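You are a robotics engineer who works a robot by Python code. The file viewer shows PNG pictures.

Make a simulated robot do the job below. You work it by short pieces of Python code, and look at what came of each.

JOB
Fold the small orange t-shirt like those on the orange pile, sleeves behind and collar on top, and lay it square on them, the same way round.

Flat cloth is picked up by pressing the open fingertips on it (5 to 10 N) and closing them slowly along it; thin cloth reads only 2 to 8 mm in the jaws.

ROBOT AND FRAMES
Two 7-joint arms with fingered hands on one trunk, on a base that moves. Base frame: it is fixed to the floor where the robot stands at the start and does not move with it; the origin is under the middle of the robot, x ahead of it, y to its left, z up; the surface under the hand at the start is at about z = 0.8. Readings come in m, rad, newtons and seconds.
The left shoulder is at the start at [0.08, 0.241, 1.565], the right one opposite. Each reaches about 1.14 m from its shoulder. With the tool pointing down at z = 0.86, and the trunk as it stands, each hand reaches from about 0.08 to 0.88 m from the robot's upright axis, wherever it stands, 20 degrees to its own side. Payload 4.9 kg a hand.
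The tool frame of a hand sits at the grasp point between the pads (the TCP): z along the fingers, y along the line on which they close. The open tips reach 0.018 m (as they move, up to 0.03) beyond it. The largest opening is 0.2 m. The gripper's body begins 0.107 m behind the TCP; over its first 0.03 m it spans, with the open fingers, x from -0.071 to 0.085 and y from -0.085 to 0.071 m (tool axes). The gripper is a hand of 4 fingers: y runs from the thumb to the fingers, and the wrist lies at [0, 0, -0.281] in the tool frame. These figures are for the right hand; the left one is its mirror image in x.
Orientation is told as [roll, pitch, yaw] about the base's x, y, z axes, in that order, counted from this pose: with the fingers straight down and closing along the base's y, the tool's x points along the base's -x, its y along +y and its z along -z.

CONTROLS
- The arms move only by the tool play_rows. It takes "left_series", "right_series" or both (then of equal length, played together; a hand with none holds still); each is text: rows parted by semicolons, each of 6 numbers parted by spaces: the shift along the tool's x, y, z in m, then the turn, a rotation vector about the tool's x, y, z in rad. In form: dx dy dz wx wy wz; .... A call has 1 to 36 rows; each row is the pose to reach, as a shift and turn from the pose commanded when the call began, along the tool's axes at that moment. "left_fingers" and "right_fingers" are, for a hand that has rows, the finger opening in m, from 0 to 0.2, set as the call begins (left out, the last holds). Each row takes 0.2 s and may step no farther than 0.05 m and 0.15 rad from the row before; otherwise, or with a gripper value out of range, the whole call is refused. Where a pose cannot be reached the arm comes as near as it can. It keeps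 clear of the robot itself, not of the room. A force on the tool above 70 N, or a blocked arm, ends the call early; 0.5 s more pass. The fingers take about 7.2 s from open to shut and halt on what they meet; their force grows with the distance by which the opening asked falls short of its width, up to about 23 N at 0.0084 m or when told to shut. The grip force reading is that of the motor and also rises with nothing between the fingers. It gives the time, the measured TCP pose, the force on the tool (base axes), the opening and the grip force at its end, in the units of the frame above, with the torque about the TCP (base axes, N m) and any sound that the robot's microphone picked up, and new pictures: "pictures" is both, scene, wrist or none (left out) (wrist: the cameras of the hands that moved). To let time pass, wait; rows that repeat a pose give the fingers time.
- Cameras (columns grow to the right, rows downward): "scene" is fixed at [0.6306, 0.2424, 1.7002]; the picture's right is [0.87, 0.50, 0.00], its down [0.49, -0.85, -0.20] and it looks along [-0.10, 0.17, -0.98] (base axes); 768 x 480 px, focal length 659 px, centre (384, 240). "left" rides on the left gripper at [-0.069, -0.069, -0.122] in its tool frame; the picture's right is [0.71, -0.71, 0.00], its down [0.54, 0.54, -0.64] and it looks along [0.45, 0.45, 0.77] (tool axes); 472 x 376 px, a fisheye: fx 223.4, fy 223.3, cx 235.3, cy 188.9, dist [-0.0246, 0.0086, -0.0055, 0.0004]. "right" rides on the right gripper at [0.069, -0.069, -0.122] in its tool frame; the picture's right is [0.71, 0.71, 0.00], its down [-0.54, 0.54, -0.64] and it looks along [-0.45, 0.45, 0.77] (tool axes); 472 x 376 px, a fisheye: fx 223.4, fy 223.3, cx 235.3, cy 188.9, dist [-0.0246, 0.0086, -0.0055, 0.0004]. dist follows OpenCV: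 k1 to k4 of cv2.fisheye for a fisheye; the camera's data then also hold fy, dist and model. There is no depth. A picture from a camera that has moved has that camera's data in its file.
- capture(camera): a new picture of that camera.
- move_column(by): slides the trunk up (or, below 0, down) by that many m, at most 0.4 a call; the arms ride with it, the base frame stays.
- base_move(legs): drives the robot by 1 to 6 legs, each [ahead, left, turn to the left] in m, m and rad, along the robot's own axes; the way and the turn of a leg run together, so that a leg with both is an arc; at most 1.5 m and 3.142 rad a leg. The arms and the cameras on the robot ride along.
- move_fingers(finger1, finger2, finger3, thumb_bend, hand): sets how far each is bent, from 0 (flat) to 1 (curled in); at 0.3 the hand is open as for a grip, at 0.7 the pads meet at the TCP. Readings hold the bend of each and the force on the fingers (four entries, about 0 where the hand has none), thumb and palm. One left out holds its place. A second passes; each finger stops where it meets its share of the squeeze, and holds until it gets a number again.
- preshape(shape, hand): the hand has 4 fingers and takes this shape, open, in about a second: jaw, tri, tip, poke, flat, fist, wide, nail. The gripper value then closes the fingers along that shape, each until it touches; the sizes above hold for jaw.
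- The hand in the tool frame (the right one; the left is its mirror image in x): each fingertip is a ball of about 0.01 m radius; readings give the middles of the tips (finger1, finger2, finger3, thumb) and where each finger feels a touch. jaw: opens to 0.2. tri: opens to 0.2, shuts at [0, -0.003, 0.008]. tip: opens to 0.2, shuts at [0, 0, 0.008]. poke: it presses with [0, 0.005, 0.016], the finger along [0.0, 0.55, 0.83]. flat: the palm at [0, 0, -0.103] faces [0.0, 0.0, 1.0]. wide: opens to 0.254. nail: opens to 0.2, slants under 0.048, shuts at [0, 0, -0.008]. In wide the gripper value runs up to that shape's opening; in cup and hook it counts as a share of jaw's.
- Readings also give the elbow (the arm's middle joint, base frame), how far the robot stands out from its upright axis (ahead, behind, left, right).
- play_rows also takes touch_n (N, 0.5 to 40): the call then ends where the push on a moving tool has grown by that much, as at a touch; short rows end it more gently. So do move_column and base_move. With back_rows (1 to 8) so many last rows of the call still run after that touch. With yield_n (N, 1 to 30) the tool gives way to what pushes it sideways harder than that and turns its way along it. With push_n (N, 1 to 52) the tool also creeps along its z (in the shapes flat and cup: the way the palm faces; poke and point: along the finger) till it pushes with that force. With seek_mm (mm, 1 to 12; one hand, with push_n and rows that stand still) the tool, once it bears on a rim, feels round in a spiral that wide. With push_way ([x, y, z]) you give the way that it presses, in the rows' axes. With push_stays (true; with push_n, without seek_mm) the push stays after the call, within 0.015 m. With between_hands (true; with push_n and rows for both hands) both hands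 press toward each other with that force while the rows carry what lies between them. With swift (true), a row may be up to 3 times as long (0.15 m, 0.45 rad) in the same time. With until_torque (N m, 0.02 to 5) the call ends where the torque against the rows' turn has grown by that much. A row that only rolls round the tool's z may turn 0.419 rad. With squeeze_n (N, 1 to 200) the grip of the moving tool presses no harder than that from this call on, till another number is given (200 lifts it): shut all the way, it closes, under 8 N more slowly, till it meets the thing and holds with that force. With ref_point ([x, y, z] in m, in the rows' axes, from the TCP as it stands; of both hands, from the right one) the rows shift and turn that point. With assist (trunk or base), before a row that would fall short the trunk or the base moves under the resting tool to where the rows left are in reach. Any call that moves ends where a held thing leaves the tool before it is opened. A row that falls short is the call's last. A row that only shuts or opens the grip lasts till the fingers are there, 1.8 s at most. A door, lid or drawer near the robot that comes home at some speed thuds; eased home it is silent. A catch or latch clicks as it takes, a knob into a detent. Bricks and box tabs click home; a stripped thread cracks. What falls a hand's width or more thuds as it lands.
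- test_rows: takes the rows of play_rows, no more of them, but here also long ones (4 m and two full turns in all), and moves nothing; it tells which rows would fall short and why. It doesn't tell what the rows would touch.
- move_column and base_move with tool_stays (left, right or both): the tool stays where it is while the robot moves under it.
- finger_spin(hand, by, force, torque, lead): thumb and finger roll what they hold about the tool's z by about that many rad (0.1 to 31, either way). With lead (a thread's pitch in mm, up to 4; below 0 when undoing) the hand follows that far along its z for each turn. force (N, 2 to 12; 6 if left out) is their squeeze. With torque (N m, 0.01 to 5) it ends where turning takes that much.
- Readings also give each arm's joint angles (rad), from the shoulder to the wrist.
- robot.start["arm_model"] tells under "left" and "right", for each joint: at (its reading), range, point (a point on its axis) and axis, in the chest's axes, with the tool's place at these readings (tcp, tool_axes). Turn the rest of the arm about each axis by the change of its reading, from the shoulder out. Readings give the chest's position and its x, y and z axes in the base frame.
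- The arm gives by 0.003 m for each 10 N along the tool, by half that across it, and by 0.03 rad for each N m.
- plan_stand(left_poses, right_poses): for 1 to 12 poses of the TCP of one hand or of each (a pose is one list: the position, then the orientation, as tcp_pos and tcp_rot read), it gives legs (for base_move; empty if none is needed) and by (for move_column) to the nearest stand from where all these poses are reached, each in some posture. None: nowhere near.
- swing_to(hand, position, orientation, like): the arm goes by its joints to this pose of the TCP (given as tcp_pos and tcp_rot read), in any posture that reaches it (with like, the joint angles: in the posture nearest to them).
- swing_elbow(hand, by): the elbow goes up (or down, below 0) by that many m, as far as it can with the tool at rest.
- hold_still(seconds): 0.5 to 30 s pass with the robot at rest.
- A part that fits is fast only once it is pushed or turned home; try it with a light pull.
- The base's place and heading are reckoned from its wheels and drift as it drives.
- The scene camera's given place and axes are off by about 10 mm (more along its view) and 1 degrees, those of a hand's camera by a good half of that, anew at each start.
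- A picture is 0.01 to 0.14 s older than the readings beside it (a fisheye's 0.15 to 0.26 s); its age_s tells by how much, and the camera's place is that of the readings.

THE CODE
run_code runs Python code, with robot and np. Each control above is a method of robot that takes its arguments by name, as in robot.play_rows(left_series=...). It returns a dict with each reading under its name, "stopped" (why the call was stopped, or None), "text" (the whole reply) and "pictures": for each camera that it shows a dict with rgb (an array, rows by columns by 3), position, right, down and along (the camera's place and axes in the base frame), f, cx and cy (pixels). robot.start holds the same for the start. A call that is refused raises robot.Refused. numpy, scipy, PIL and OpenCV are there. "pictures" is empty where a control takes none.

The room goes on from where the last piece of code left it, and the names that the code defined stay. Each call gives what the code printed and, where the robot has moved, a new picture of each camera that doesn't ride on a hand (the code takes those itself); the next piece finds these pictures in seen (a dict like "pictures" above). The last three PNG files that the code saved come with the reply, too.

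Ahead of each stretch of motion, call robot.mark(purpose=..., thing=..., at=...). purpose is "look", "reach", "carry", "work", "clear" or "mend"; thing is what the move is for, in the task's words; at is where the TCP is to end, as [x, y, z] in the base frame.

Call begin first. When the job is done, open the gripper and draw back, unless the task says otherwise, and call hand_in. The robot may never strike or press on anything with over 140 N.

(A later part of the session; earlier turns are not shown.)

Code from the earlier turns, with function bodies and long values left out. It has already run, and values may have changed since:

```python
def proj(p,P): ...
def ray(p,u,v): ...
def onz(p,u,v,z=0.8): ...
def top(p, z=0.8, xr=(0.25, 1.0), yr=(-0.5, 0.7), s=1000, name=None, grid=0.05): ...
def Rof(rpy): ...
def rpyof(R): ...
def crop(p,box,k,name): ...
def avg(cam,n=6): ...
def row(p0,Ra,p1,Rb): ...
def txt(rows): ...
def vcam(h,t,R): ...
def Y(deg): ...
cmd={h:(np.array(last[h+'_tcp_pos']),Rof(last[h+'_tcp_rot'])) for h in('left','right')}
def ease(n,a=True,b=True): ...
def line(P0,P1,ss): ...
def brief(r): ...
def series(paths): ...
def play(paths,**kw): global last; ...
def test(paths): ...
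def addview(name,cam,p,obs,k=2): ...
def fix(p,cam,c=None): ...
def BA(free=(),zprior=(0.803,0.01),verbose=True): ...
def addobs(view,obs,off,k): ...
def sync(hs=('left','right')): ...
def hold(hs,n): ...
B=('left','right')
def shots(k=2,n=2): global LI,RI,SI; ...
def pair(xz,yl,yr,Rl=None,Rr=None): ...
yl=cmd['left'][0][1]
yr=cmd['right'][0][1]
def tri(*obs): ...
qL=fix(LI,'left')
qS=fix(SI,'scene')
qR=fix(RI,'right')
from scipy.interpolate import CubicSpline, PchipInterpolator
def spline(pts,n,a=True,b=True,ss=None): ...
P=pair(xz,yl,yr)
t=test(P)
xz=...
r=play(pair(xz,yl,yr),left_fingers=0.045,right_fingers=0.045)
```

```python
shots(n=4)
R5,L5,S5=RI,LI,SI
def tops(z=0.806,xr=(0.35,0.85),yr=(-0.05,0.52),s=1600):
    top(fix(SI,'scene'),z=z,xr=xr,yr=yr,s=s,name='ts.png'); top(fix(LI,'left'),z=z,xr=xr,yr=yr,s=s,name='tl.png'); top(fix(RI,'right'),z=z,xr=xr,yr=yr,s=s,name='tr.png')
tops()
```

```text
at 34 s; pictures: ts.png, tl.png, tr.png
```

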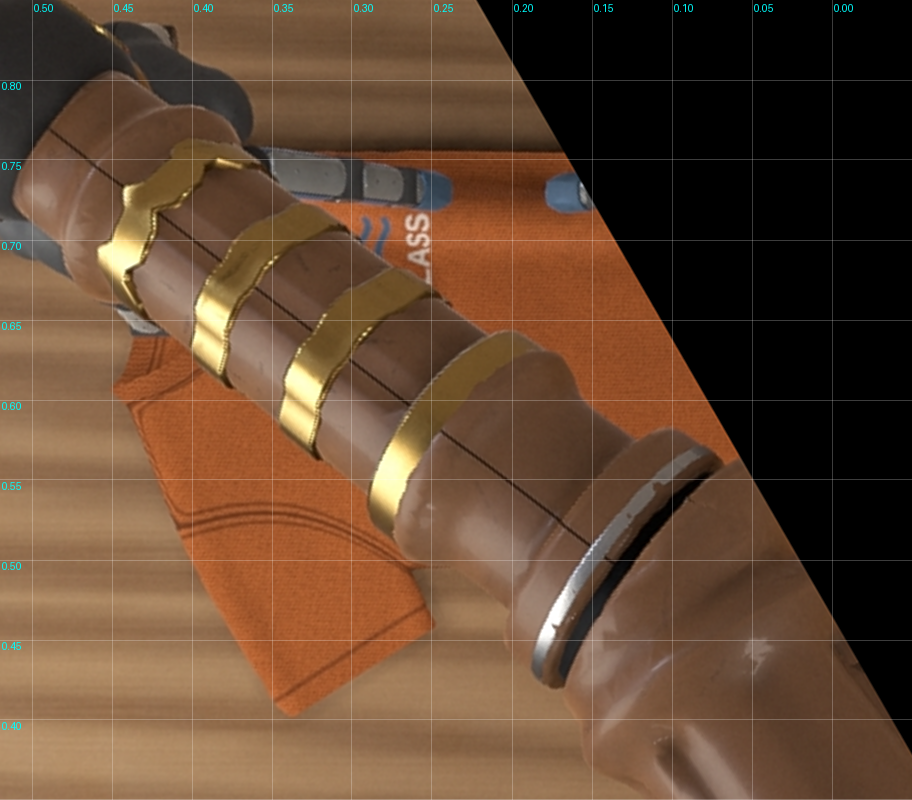

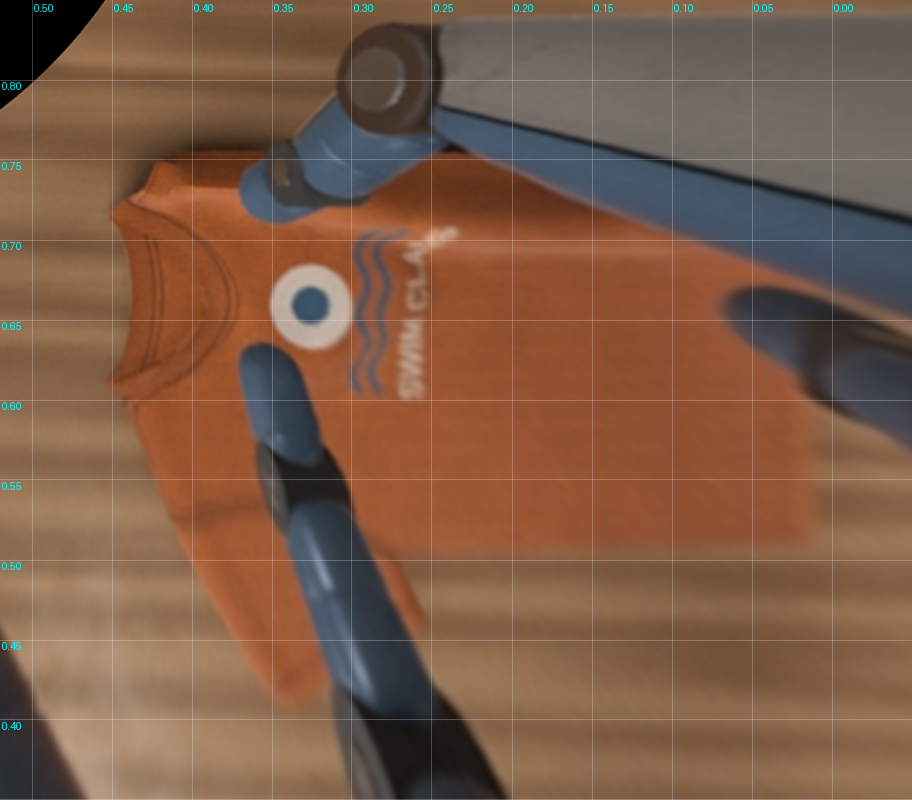

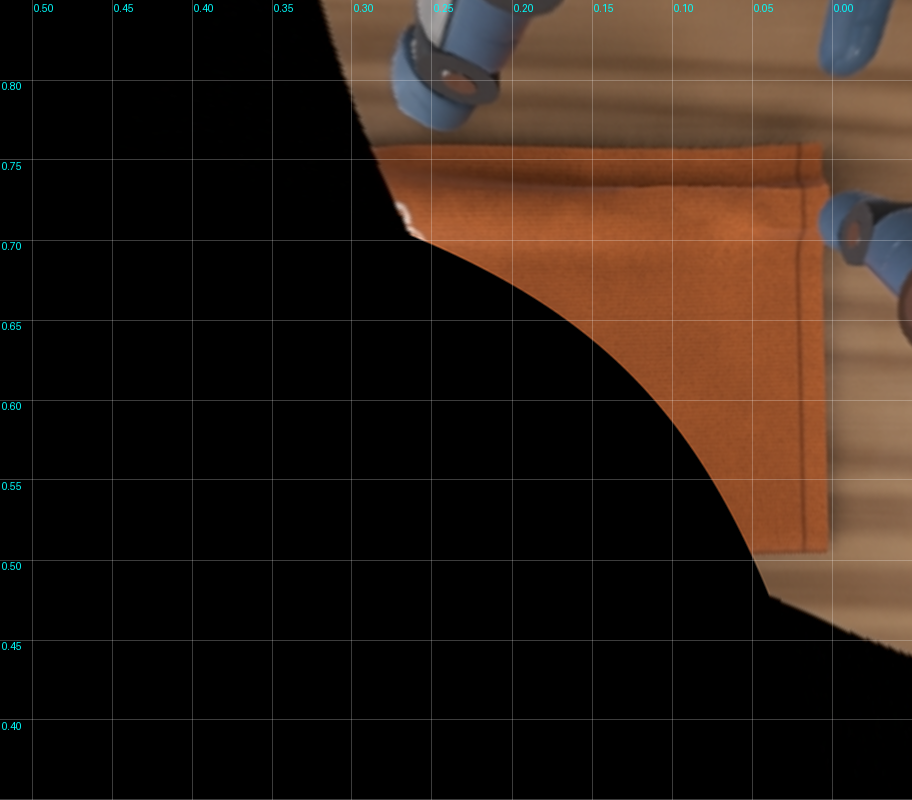

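```python
crop(LI,(180,80,350,260),6,'cL.png'); crop(SI,(380,350,500,480),7,'cS.png'); crop(RI,(190,70,330,190),7,'cR.png')
qL=fix(LI,'left'); qS=fix(SI,'scene'); qR=fix(RI,'right')
print('logo',onz(qL,483/2,395/2,0.806),'colN',onz(qL,273/2,320/2,0.803),onz(qS,432,236,0.803),'hemN',onz(qR,161/2,73/2,0.803),'cufNT',onz(qS,261,228,0.803),'cufNB',onz(qS,262,308,0.803))
print(tri((qL,608/2,424/2),(qS,431,399)))
```

```text
logo [0.65933145 0.32464768 0.806     ] colN [0.60978075 0.45284375 0.803     ] [0.60792487 0.44910581 0.803     ] hemN [0.50401124 0.00276131 0.803     ] cufNT [0.39990442 0.34004992 0.803     ] cufNB [0.4596959  0.24799205 0.803     ]
(array([0.71  , 0.259 , 0.8213]), [0.0021, 0.0021])
at 34 s; pictures: cL.png, cS.png, cR.png
```

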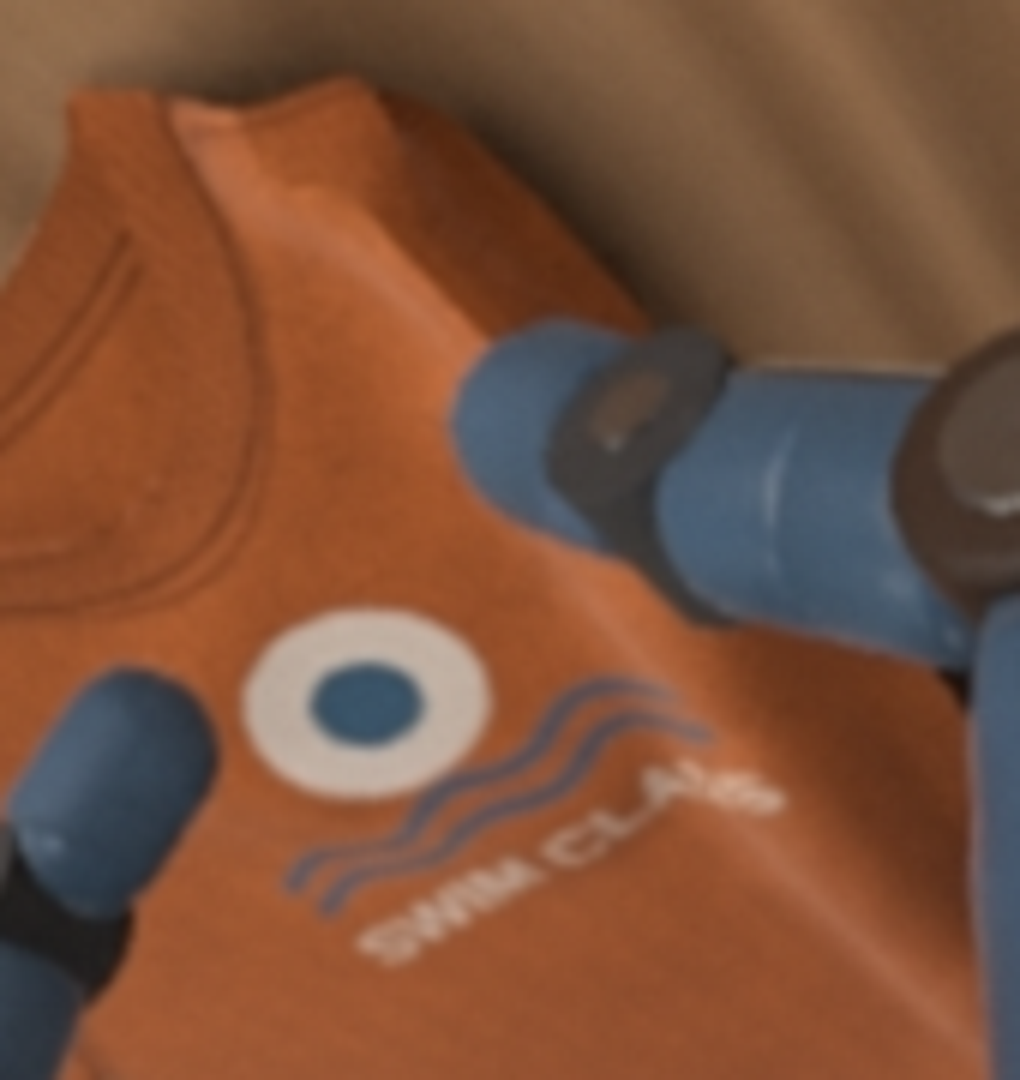

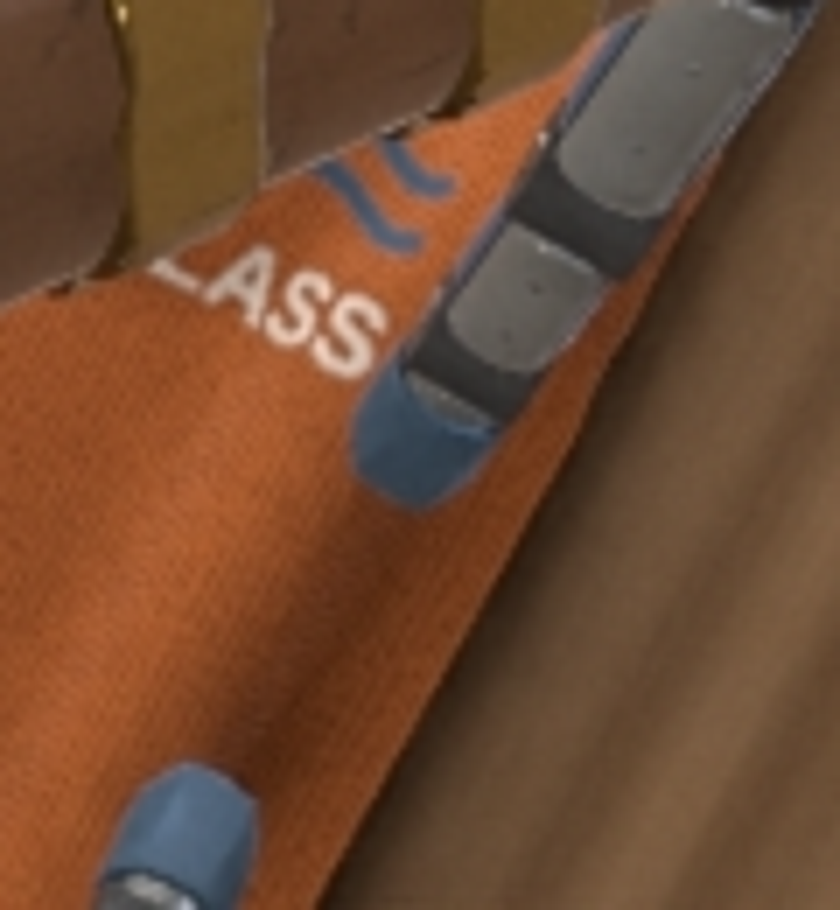

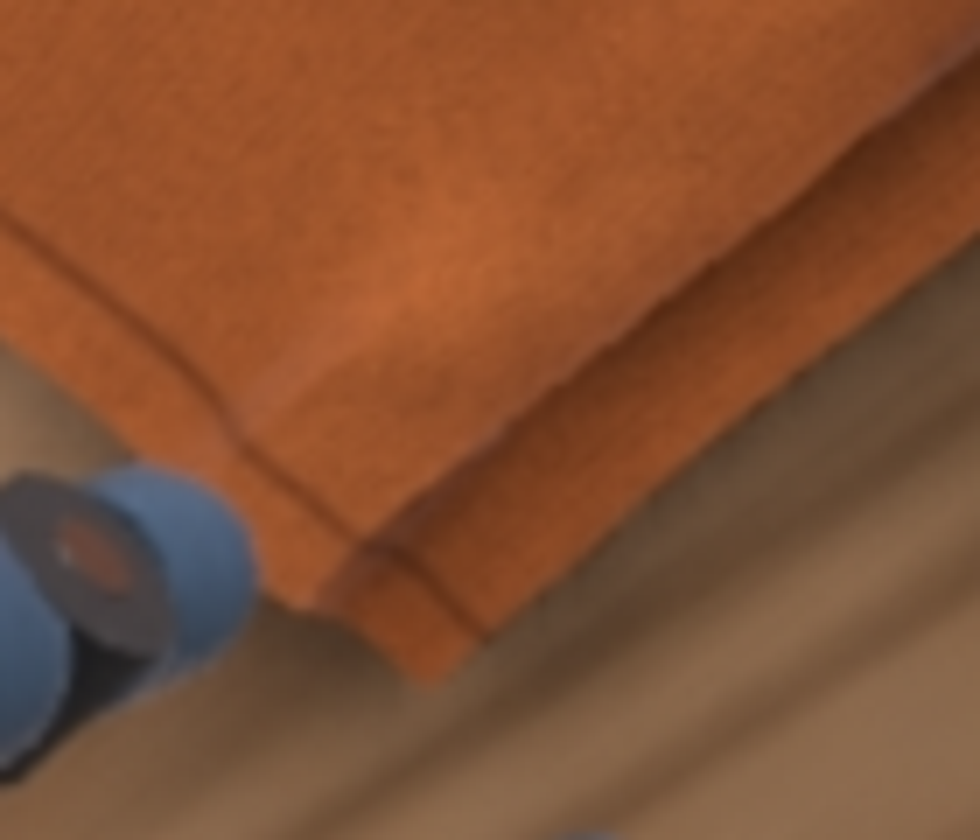

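```python
robot.mark(purpose='reach',thing='small orange t-shirt',at=[0.571,0.393,0.82])
r=robot.move_fingers(finger3=1.0,hand='left'); last=r; brief(r)
print(r['left_bend'],r['left_fingertips'],r['left_shape'])
LI=avg('left',2); crop(LI,(0,0,472,376),2,'cL.png')
```

```text
t 35.5 stopped: None
  left [0.7199, 0.3981, 0.9001] [ 0.   0.  90.2] F [0.2, -1.4, -0.6] open 0.1358 grip 0.0 ff [0.0, 0.0, 0.0, 0.0, 0.1, 0.1]
  right [0.7202, 0.0334, 0.9007] [  0.   -0.1 -90. ] F [1.9, -3.1, -0.4] open 0.0448 grip 0.1 ff [0.1, 0.0, 0.1, 0.0, 0.1, 0.1]
[0.0, 0.61, 0.3, 0.61] [[-0.1461, 0.0003, -0.0134], [0.0001, 0.033, 0.0082], [0.1056, 0.0001, 0.0121], [-0.0002, -0.0333, 0.0082]] fingers
at 35 s; pictures: scene, cL.png
```

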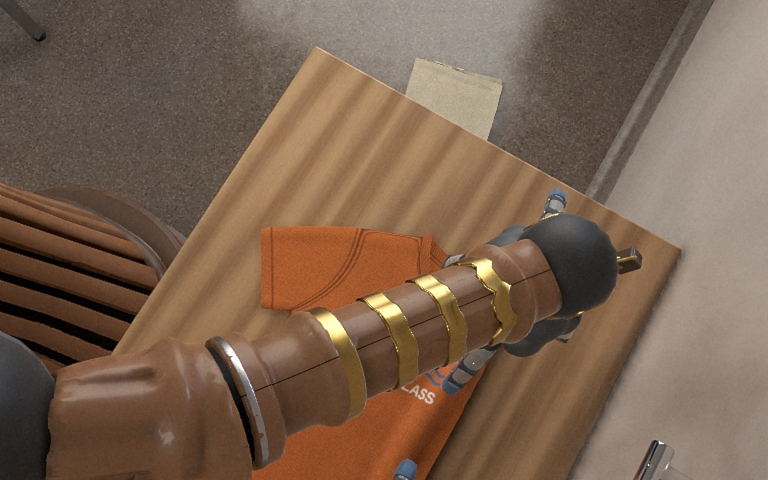

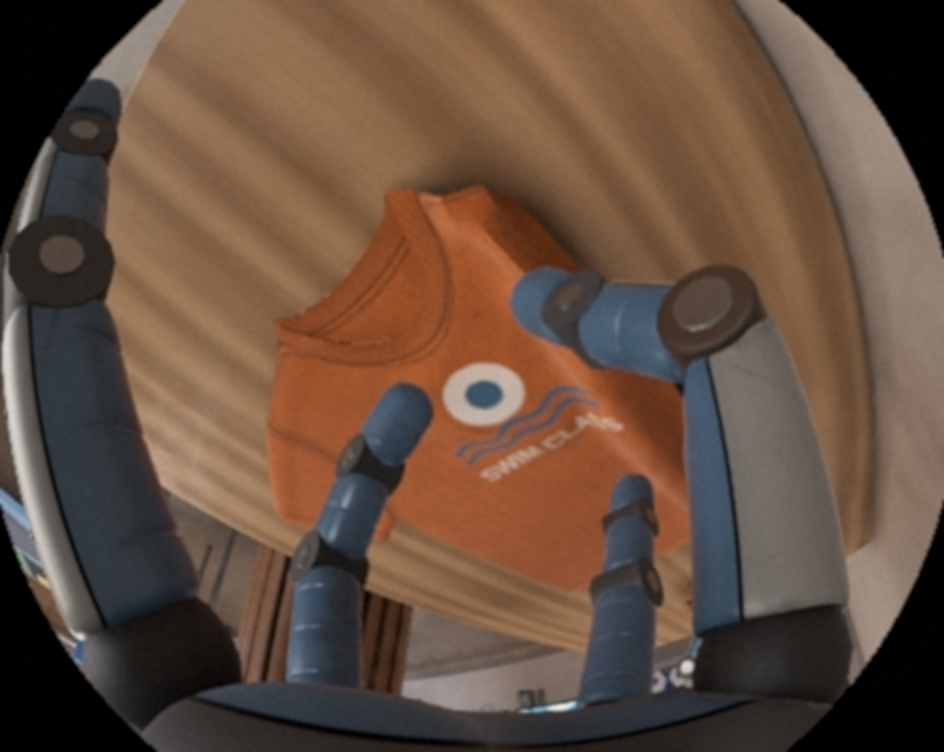

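```python
XL=0.571; XR=0.578; YL=0.393; YR=0.028
n=12
r=play({'left':line(cmd['left'],([XL,YL,0.86],Y(90)),ease(n)),'right':line(cmd['right'],([XR,YR,0.86],Y(-90)),ease(n))})
print(r['left_bend'],r['left_fingertips'],r['left_shape'])
shots()
```

```text
t 38.4 stopped: None
  left [0.571, 0.3936, 0.8607] [ 0.   0.  90.2] F [1.6, -0.4, -0.3] open 0.1358 grip 0.1 ff [0.1, 0.0, 0.1, 0.0, 0.1, 0.1]
  right [0.5779, 0.0283, 0.8599] [  0.   0. -90.] F [0.3, -1.2, 1.6] open 0.0448 grip 0.1 ff [0.0, 0.0, 0.1, 0.0, 0.1, 0.0]
  > left joints allow a turn about the tool's z of: [5.76, -1.396]
  > right joints allow a turn about the tool's z of: [2.269, -4.363]
  wall 1.6
[0.0, 0.61, 0.82, 0.61] [[-0.1461, 0.0003, -0.0134], [0.0001, 0.033, 0.0082], [-0.0162, 0.0, -0.0127], [-0.0002, -0.0333, 0.0082]] fingers
at 38 s; pictures: scene, cR.png, cL.png
```

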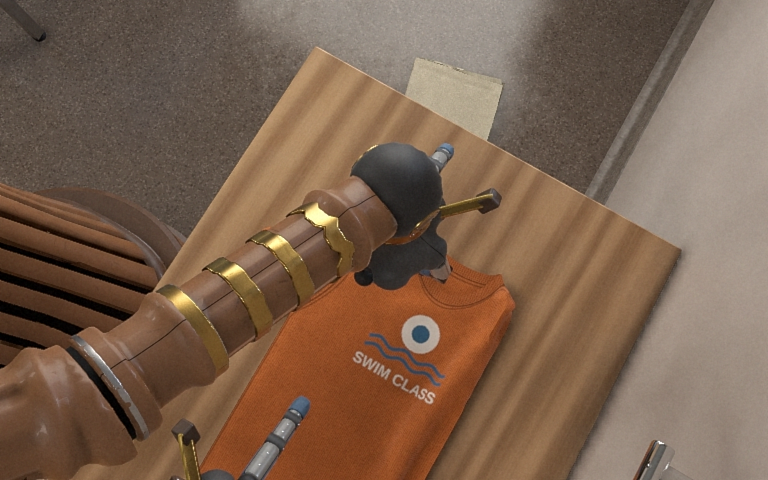

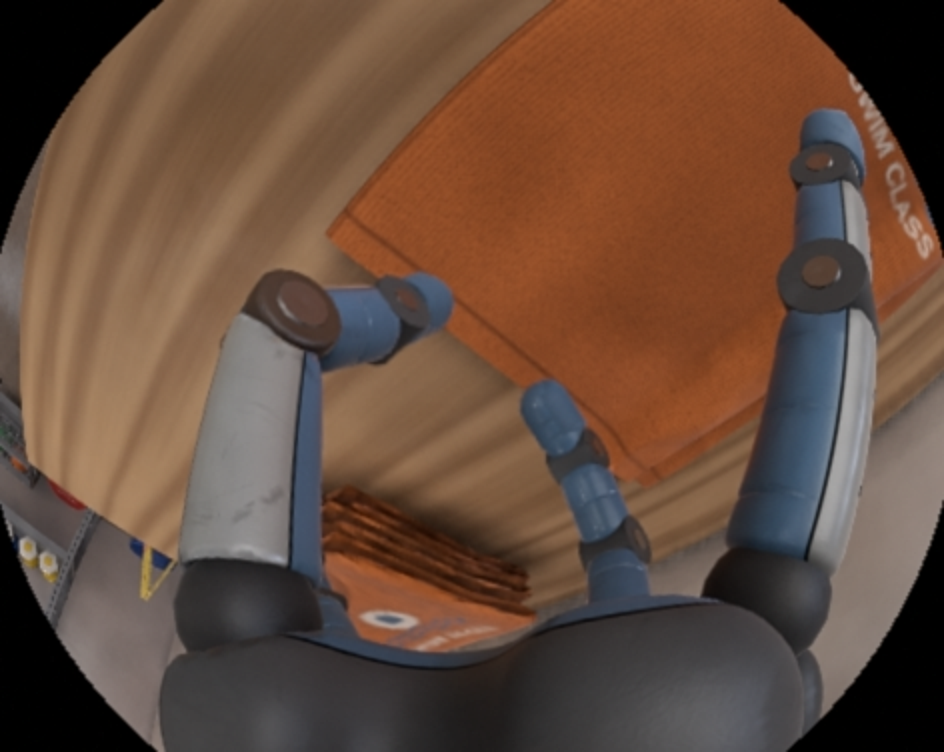

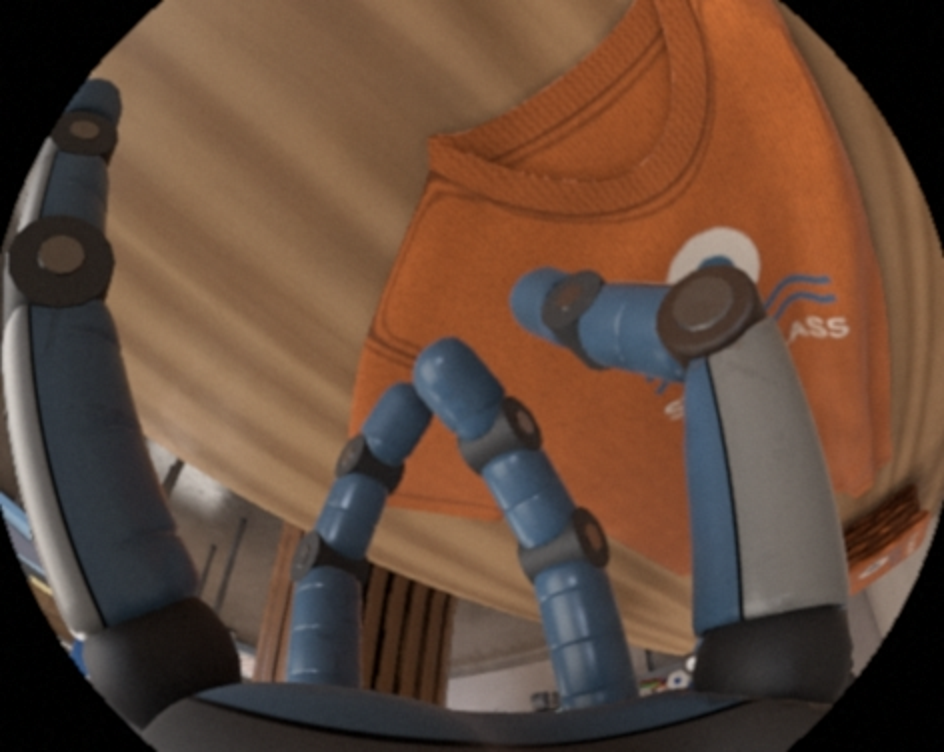

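```python
r=robot.move_fingers(finger1=1.0,hand='right'); last=r; brief(r)
print(r['left_bend'],r['left_fingertips'],r['right_bend'],r['right_fingertips'])
shots()
tops(z=0.803)
```

```text
t 39.7 stopped: None
  left [0.5711, 0.3936, 0.8609] [ 0.   0.  90.2] F [1.6, -0.4, -0.3] open 0.1358 grip 0.1 ff [0.1, 0.1, 0.0, 0.0, 0.1, 0.1]
  right [0.578, 0.0282, 0.8603] [  0.   0. -90.] F [0.4, -1.2, 1.6] open 0.0907 grip 0.1 ff [0.0, 0.1, 0.1, 0.0, 0.1, 0.0]
[0.0, 0.61, 0.91, 0.61] [[-0.1461, 0.0003, -0.0134], [0.0001, 0.033, 0.0082], [-0.027, -0.0001, -0.0346], [-0.0002, -0.0333, 0.0082]] [0.33, 0.61, 0.0, 0.61] [[0.1003, 0.0, 0.0141], [0.0001, 0.0333, 0.0085], [-0.1463, 0.0007, -0.0136], [-0.0002, -0.0333, 0.0082]]
at 40 s; pictures: scene, ts.png, tl.png, tr.png
```

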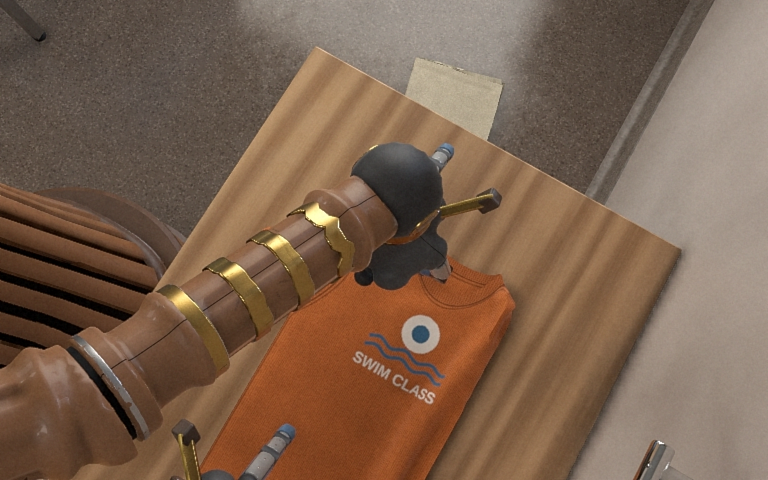

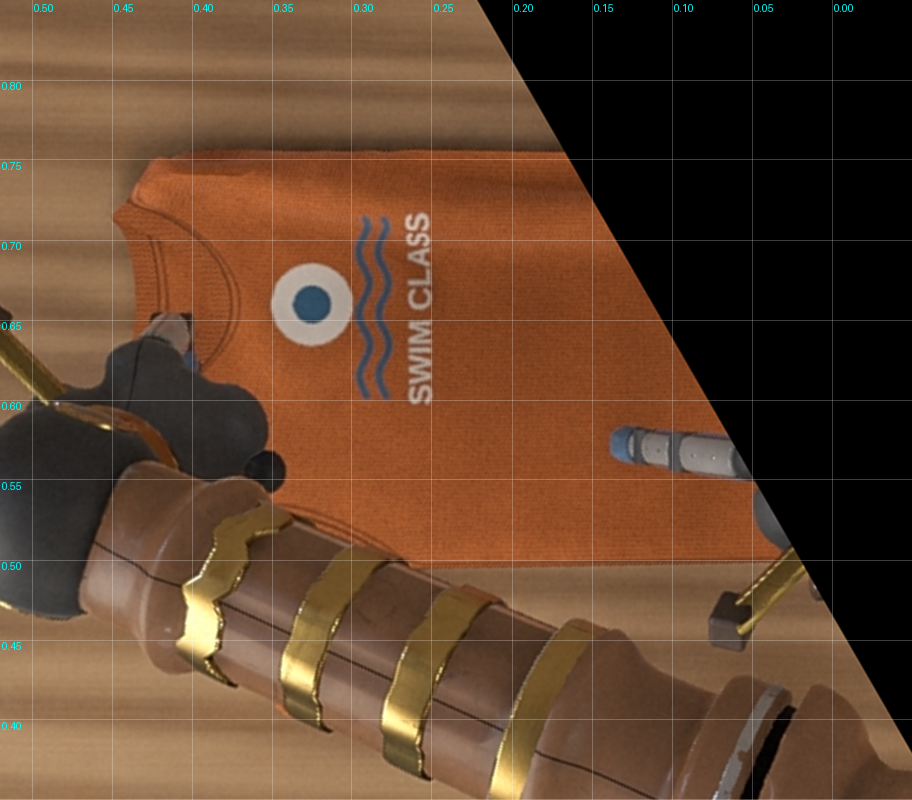

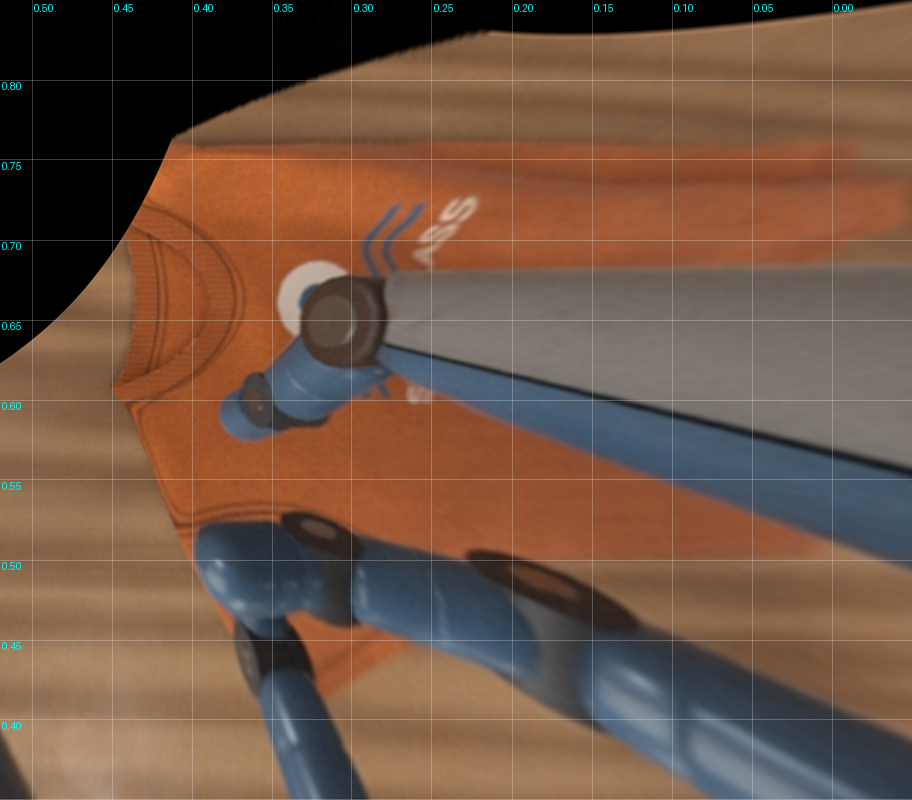

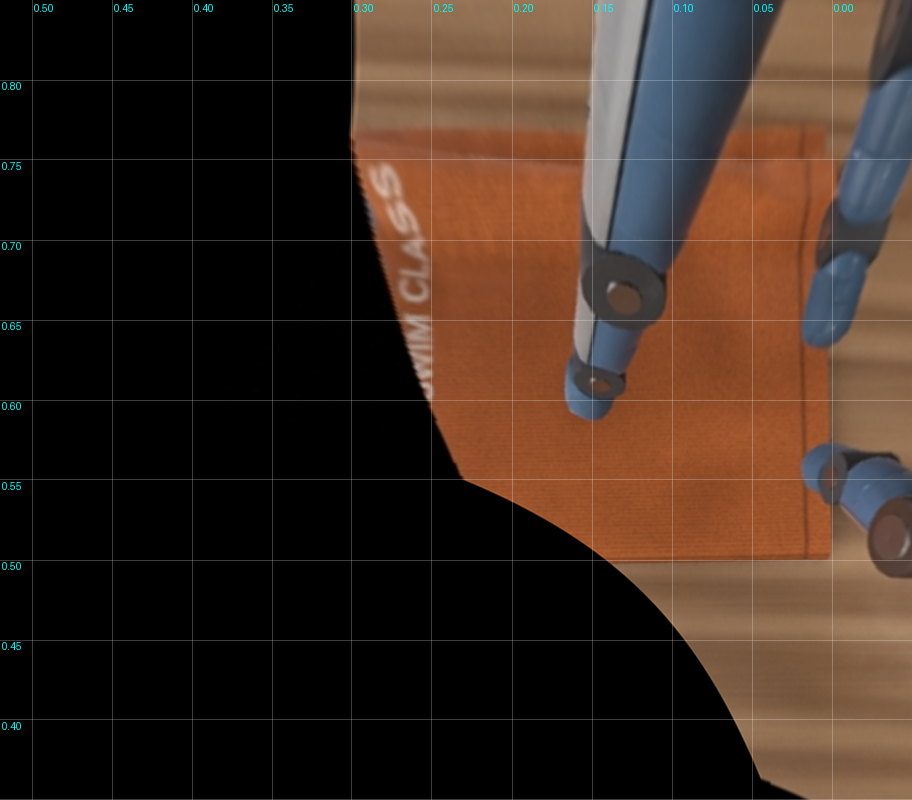

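```python
XL=0.569; XR=0.576; YL=0.393; YR=0.026
r=play({'left':line(cmd['left'],([XL,YL,0.825],Y(90)),ease(15)),'right':line(cmd['right'],([XR,YR,0.825],Y(-90)),ease(15))})
print(r['left_bend'],r['left_fingertips'],r['right_bend'],r['right_fingertips'])
if r['right_bend'][0]>0.76:
    r=play(hold(B,8),push_n=7); sync()
    print(r['left_bend'],r['left_fingertips'],r['right_bend'],r['right_fingertips'])
shots()
```

```text
t 43.2 stopped: None
  left [0.5686, 0.3937, 0.8254] [ 0.   0.  90.2] F [1.6, 0.3, 0.1] open 0.1358 grip 0.0 ff [0.0, 0.0, 0.0, 0.0, 0.1, 0.1]
  right [0.576, 0.0263, 0.8256] [  0.   0. -90.] F [0.4, -0.8, 1.5] open 0.0396 grip 0.1 ff [0.0, 0.0, 0.0, 0.0, 0.0, 0.0]
  > left joints allow a turn about the tool's z of: [5.76, -1.222]
  > right joints allow a turn about the tool's z of: [2.269, -4.363]
  wall 4.0
[0.0, 0.61, 1.0, 0.61] [[-0.1461, 0.0003, -0.0134], [0.0001, 0.033, 0.0082], [-0.0261, -0.0005, -0.0568], [-0.0002, -0.0333, 0.0082]] [0.88, 0.61, 0.0, 0.61] [[-0.0253, 0.0, -0.0283], [0.0001, 0.0333, 0.0085], [-0.1463, 0.0007, -0.0136], [-0.0002, -0.0333, 0.0082]]
t 45.3 stopped: None
  left [0.5684, 0.393, 0.8198] [ 0.3  0.  90.2] F [-0.6, -0.3, 7.7] open 0.1354 grip 0.0 ff [0.0, 0.0, 0.0, 0.0, 0.0, 0.0]
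  right [0.5762, 0.0263, 0.8208] [  0.    0.  -89.9] F [-1.5, 0.1, 6.0] open 0.0611 grip 0.1 ff [0.0, 0.0, 0.0, 0.1, 0.1, 0.1]
  > left joints allow a turn about the tool's z of: [5.76, -1.222]
  > right joints allow a turn about the tool's z of: [2.443, -4.363]
  wall 8.2
[0.0, 0.62, 1.0, 0.61] [[-0.1461, 0.0003, -0.0134], [0.0003, 0.0319, 0.0079], [-0.0261, -0.0005, -0.0568], [0.0004, -0.0328, 0.0077]] [0.99, 0.61, 0.0, 0.61] [[-0.026, 0.0001, -0.0548], [-0.0007, 0.0322, 0.0075], [-0.1463, 0.0007, -0.0136], [-0.0002, -0.0333, 0.0082]]
at 45 s; pictures: scene, cR.png, cL.png
```

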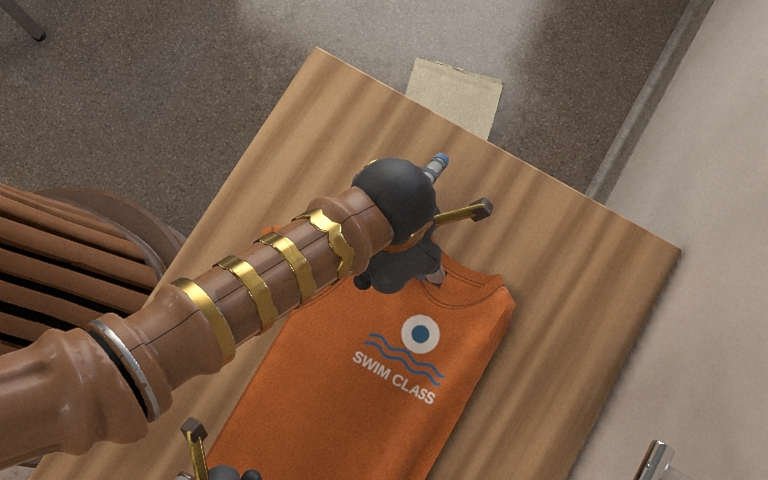

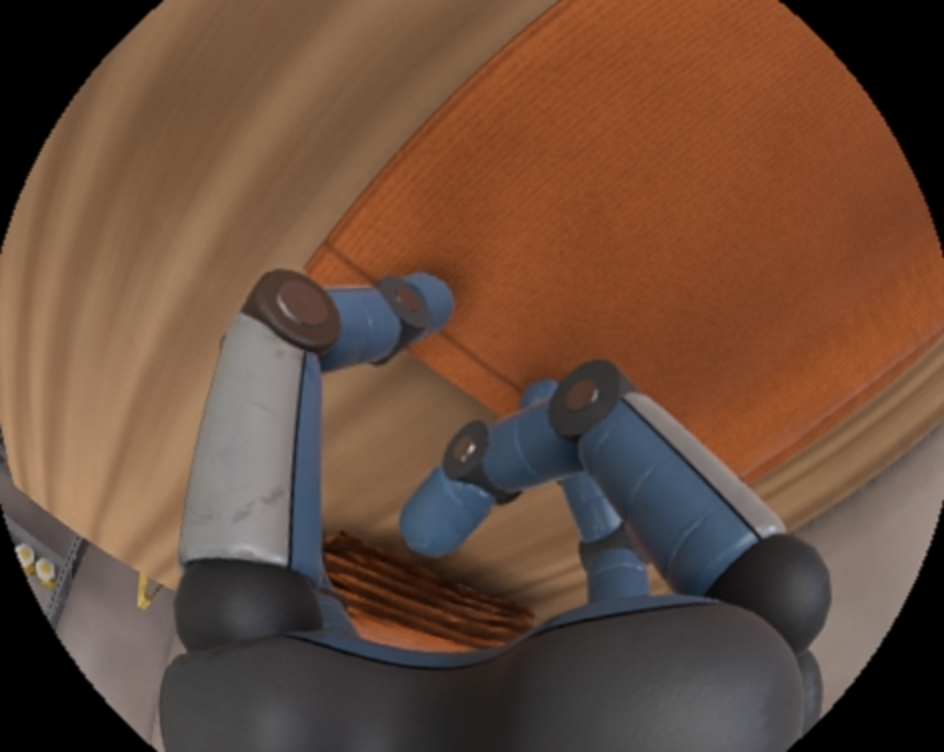

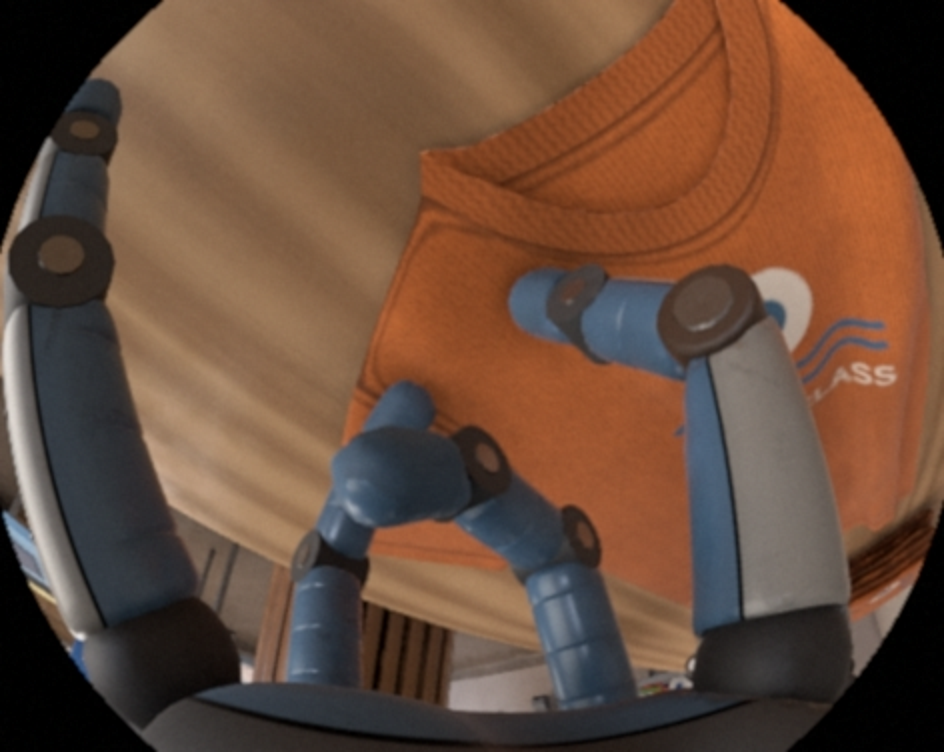

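```python
robot.mark(purpose='work',thing='small orange t-shirt',at=[XL,YL,0.82])
def fing(r): print(r['left_bend'],r['left_fingertips'],'\n',r['right_bend'],r['right_fingertips'])
r=robot.move_fingers(finger2=0.74,thumb_bend=0.74,hand='left'); last=r; brief(r); fing(r)
r=robot.move_fingers(finger2=0.74,thumb_bend=0.74,hand='right'); last=r; brief(r); fing(r)
shots()
```

```text
t 46.6 stopped: None
  left [0.5687, 0.3931, 0.8205] [ 0.   0.  90.2] F [-0.2, 0.1, 7.5] open 0.1321 grip 0.1 ff [0.1, 0.1, 0.0, 0.0, 0.0, 0.0]
  right [0.5763, 0.0262, 0.8208] [  0.    0.  -89.9] F [-1.4, 0.0, 5.7] open 0.0625 grip 0.1 ff [0.1, 0.1, 0.1, 0.0, 0.1, 0.1]
[0.0, 0.68, 1.0, 0.73] [[-0.1461, 0.0003, -0.0134], [0.0011, 0.0147, 0.0077], [-0.0261, -0.0005, -0.0568], [-0.0005, -0.0049, 0.0067]] 
 [1.0, 0.61, 0.0, 0.61] [[-0.0259, -0.0002, -0.0573], [-0.0007, 0.0322, 0.0075], [-0.1463, 0.0007, -0.0136], [-0.0002, -0.0333, 0.0082]]
t 47.9 stopped: None
  left [0.5683, 0.3931, 0.8205] [ 0.2  0.  90.2] F [-0.6, 0.4, 7.8] open 0.1321 grip 0.0 ff [0.0, 0.0, 0.0, 0.0, 0.0, 0.0]
  right [0.5767, 0.0263, 0.8209] [  0.2   0.  -90. ] F [-0.3, -0.5, 6.6] open 0.0514 grip 0.1 ff [0.0, 0.0, 0.0, 0.0, 0.0, 0.0]
[0.0, 0.69, 1.0, 0.71] [[-0.1461, 0.0003, -0.0134], [-0.0001, 0.0133, 0.0086], [-0.0261, -0.0005, -0.0568], [-0.0007, -0.0071, 0.0061]] 
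 [1.0, 0.67, 0.0, 0.73] [[-0.0259, -0.0002, -0.0573], [0.0013, 0.0166, 0.0086], [-0.1463, 0.0007, -0.0136], [0.0001, -0.0031, 0.0036]]
at 48 s; pictures: scene, cR.png, cL.png
```

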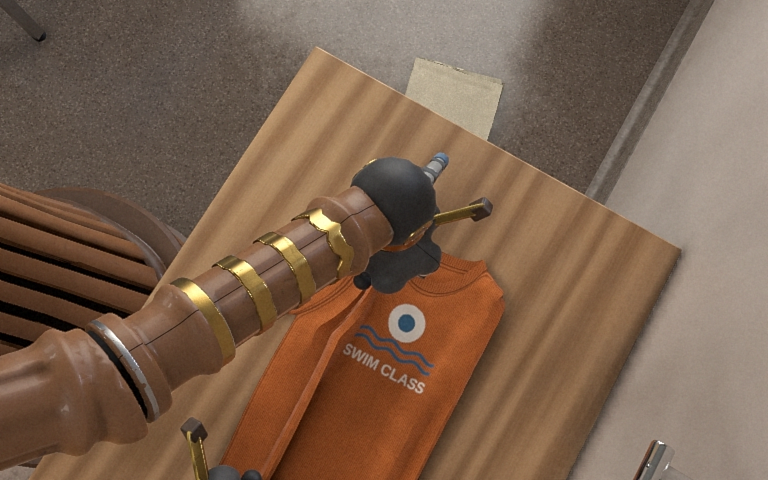

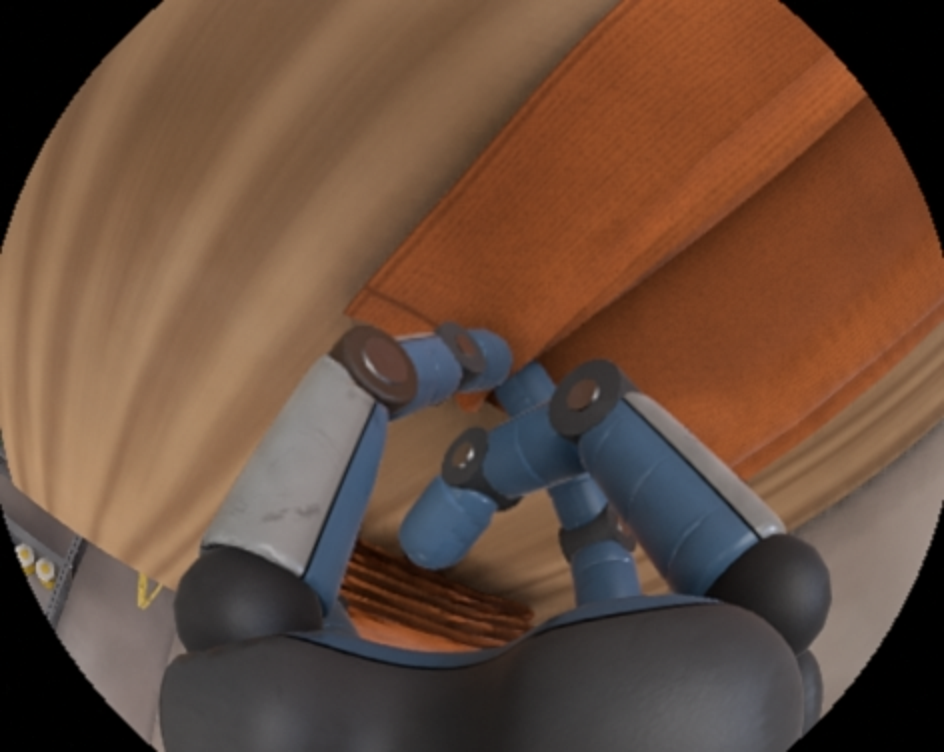

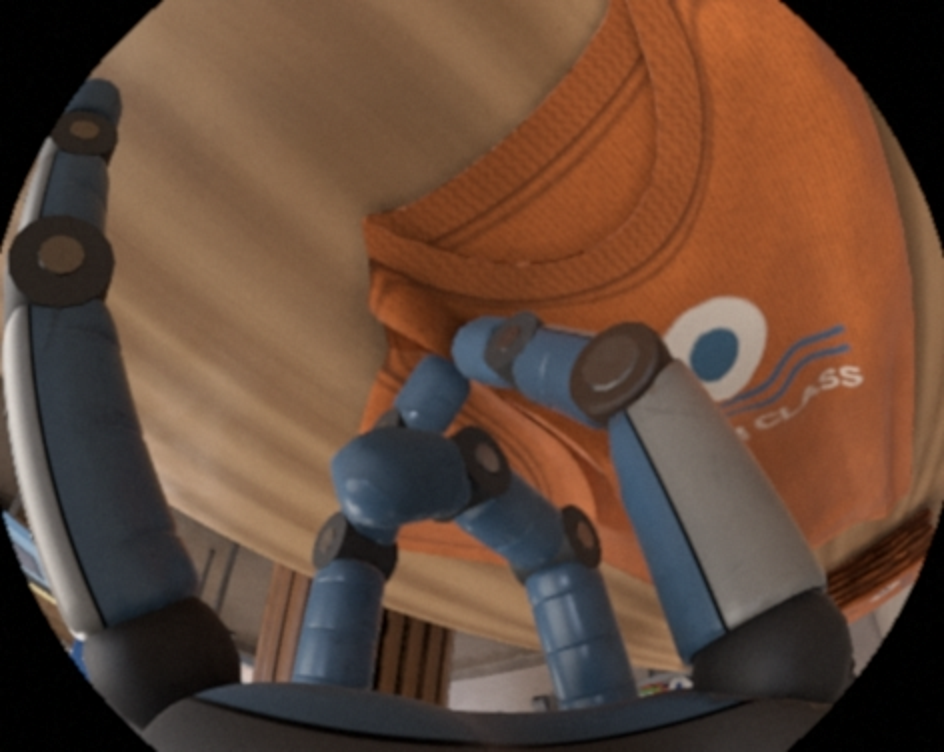

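```python
top(fix(SI,'scene'),z=0.805,xr=(0.35,0.85),yr=(-0.05,0.52),s=1600,name='ts.png')
sync()
robot.mark(purpose='work',thing='small orange t-shirt',at=[0.725,YL,0.972])
def pair2(dxz,xl,xr,yl,yr):
    return {'left':[(np.array([xl+dx,yl,z]),Y(90)) for dx,z in dxz],'right':[(np.array([xr+dx,yr,z]),Y(-90)) for dx,z in dxz]}
r=play(pair2([(0,0.827),(0.003,0.836),(0.009,0.847),(0.018,0.858),(0.025,0.866),(0.029,0.870)],XL,XR,YL,YR)); fing(r)
shots()
```

```text
t 50.0 stopped: None
  left [0.5988, 0.3934, 0.867] [ 0.   0.  90.2] F [0.2, -1.0, 0.8] open 0.1321 grip 0.0 ff [0.1, 0.0, 0.0, 0.0, 0.1, 0.0]
  right [0.6039, 0.0259, 0.8684] [  0.   0. -90.] F [-0.8, -0.8, 0.2] open 0.0522 grip 0.1 ff [0.0, 0.1, 0.0, 0.0, 0.0, 0.0]
  > left joints allow a turn about the tool's z of: [5.76, -1.222]
  > right joints allow a turn about the tool's z of: [2.443, -4.363]
  wall 9.6
[0.0, 0.69, 1.0, 0.71] [[-0.1461, 0.0003, -0.0134], [-0.0001, 0.0133, 0.0086], [-0.0261, -0.0005, -0.0568], [-0.0007, -0.0071, 0.0061]] 
 [1.0, 0.68, 0.0, 0.72] [[-0.0259, -0.0002, -0.0573], [0.0008, 0.0146, 0.0097], [-0.1463, 0.0007, -0.0136], [0.0008, -0.005, 0.005]]
at 50 s; pictures: scene, ts.png, cR.png, cL.png
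```

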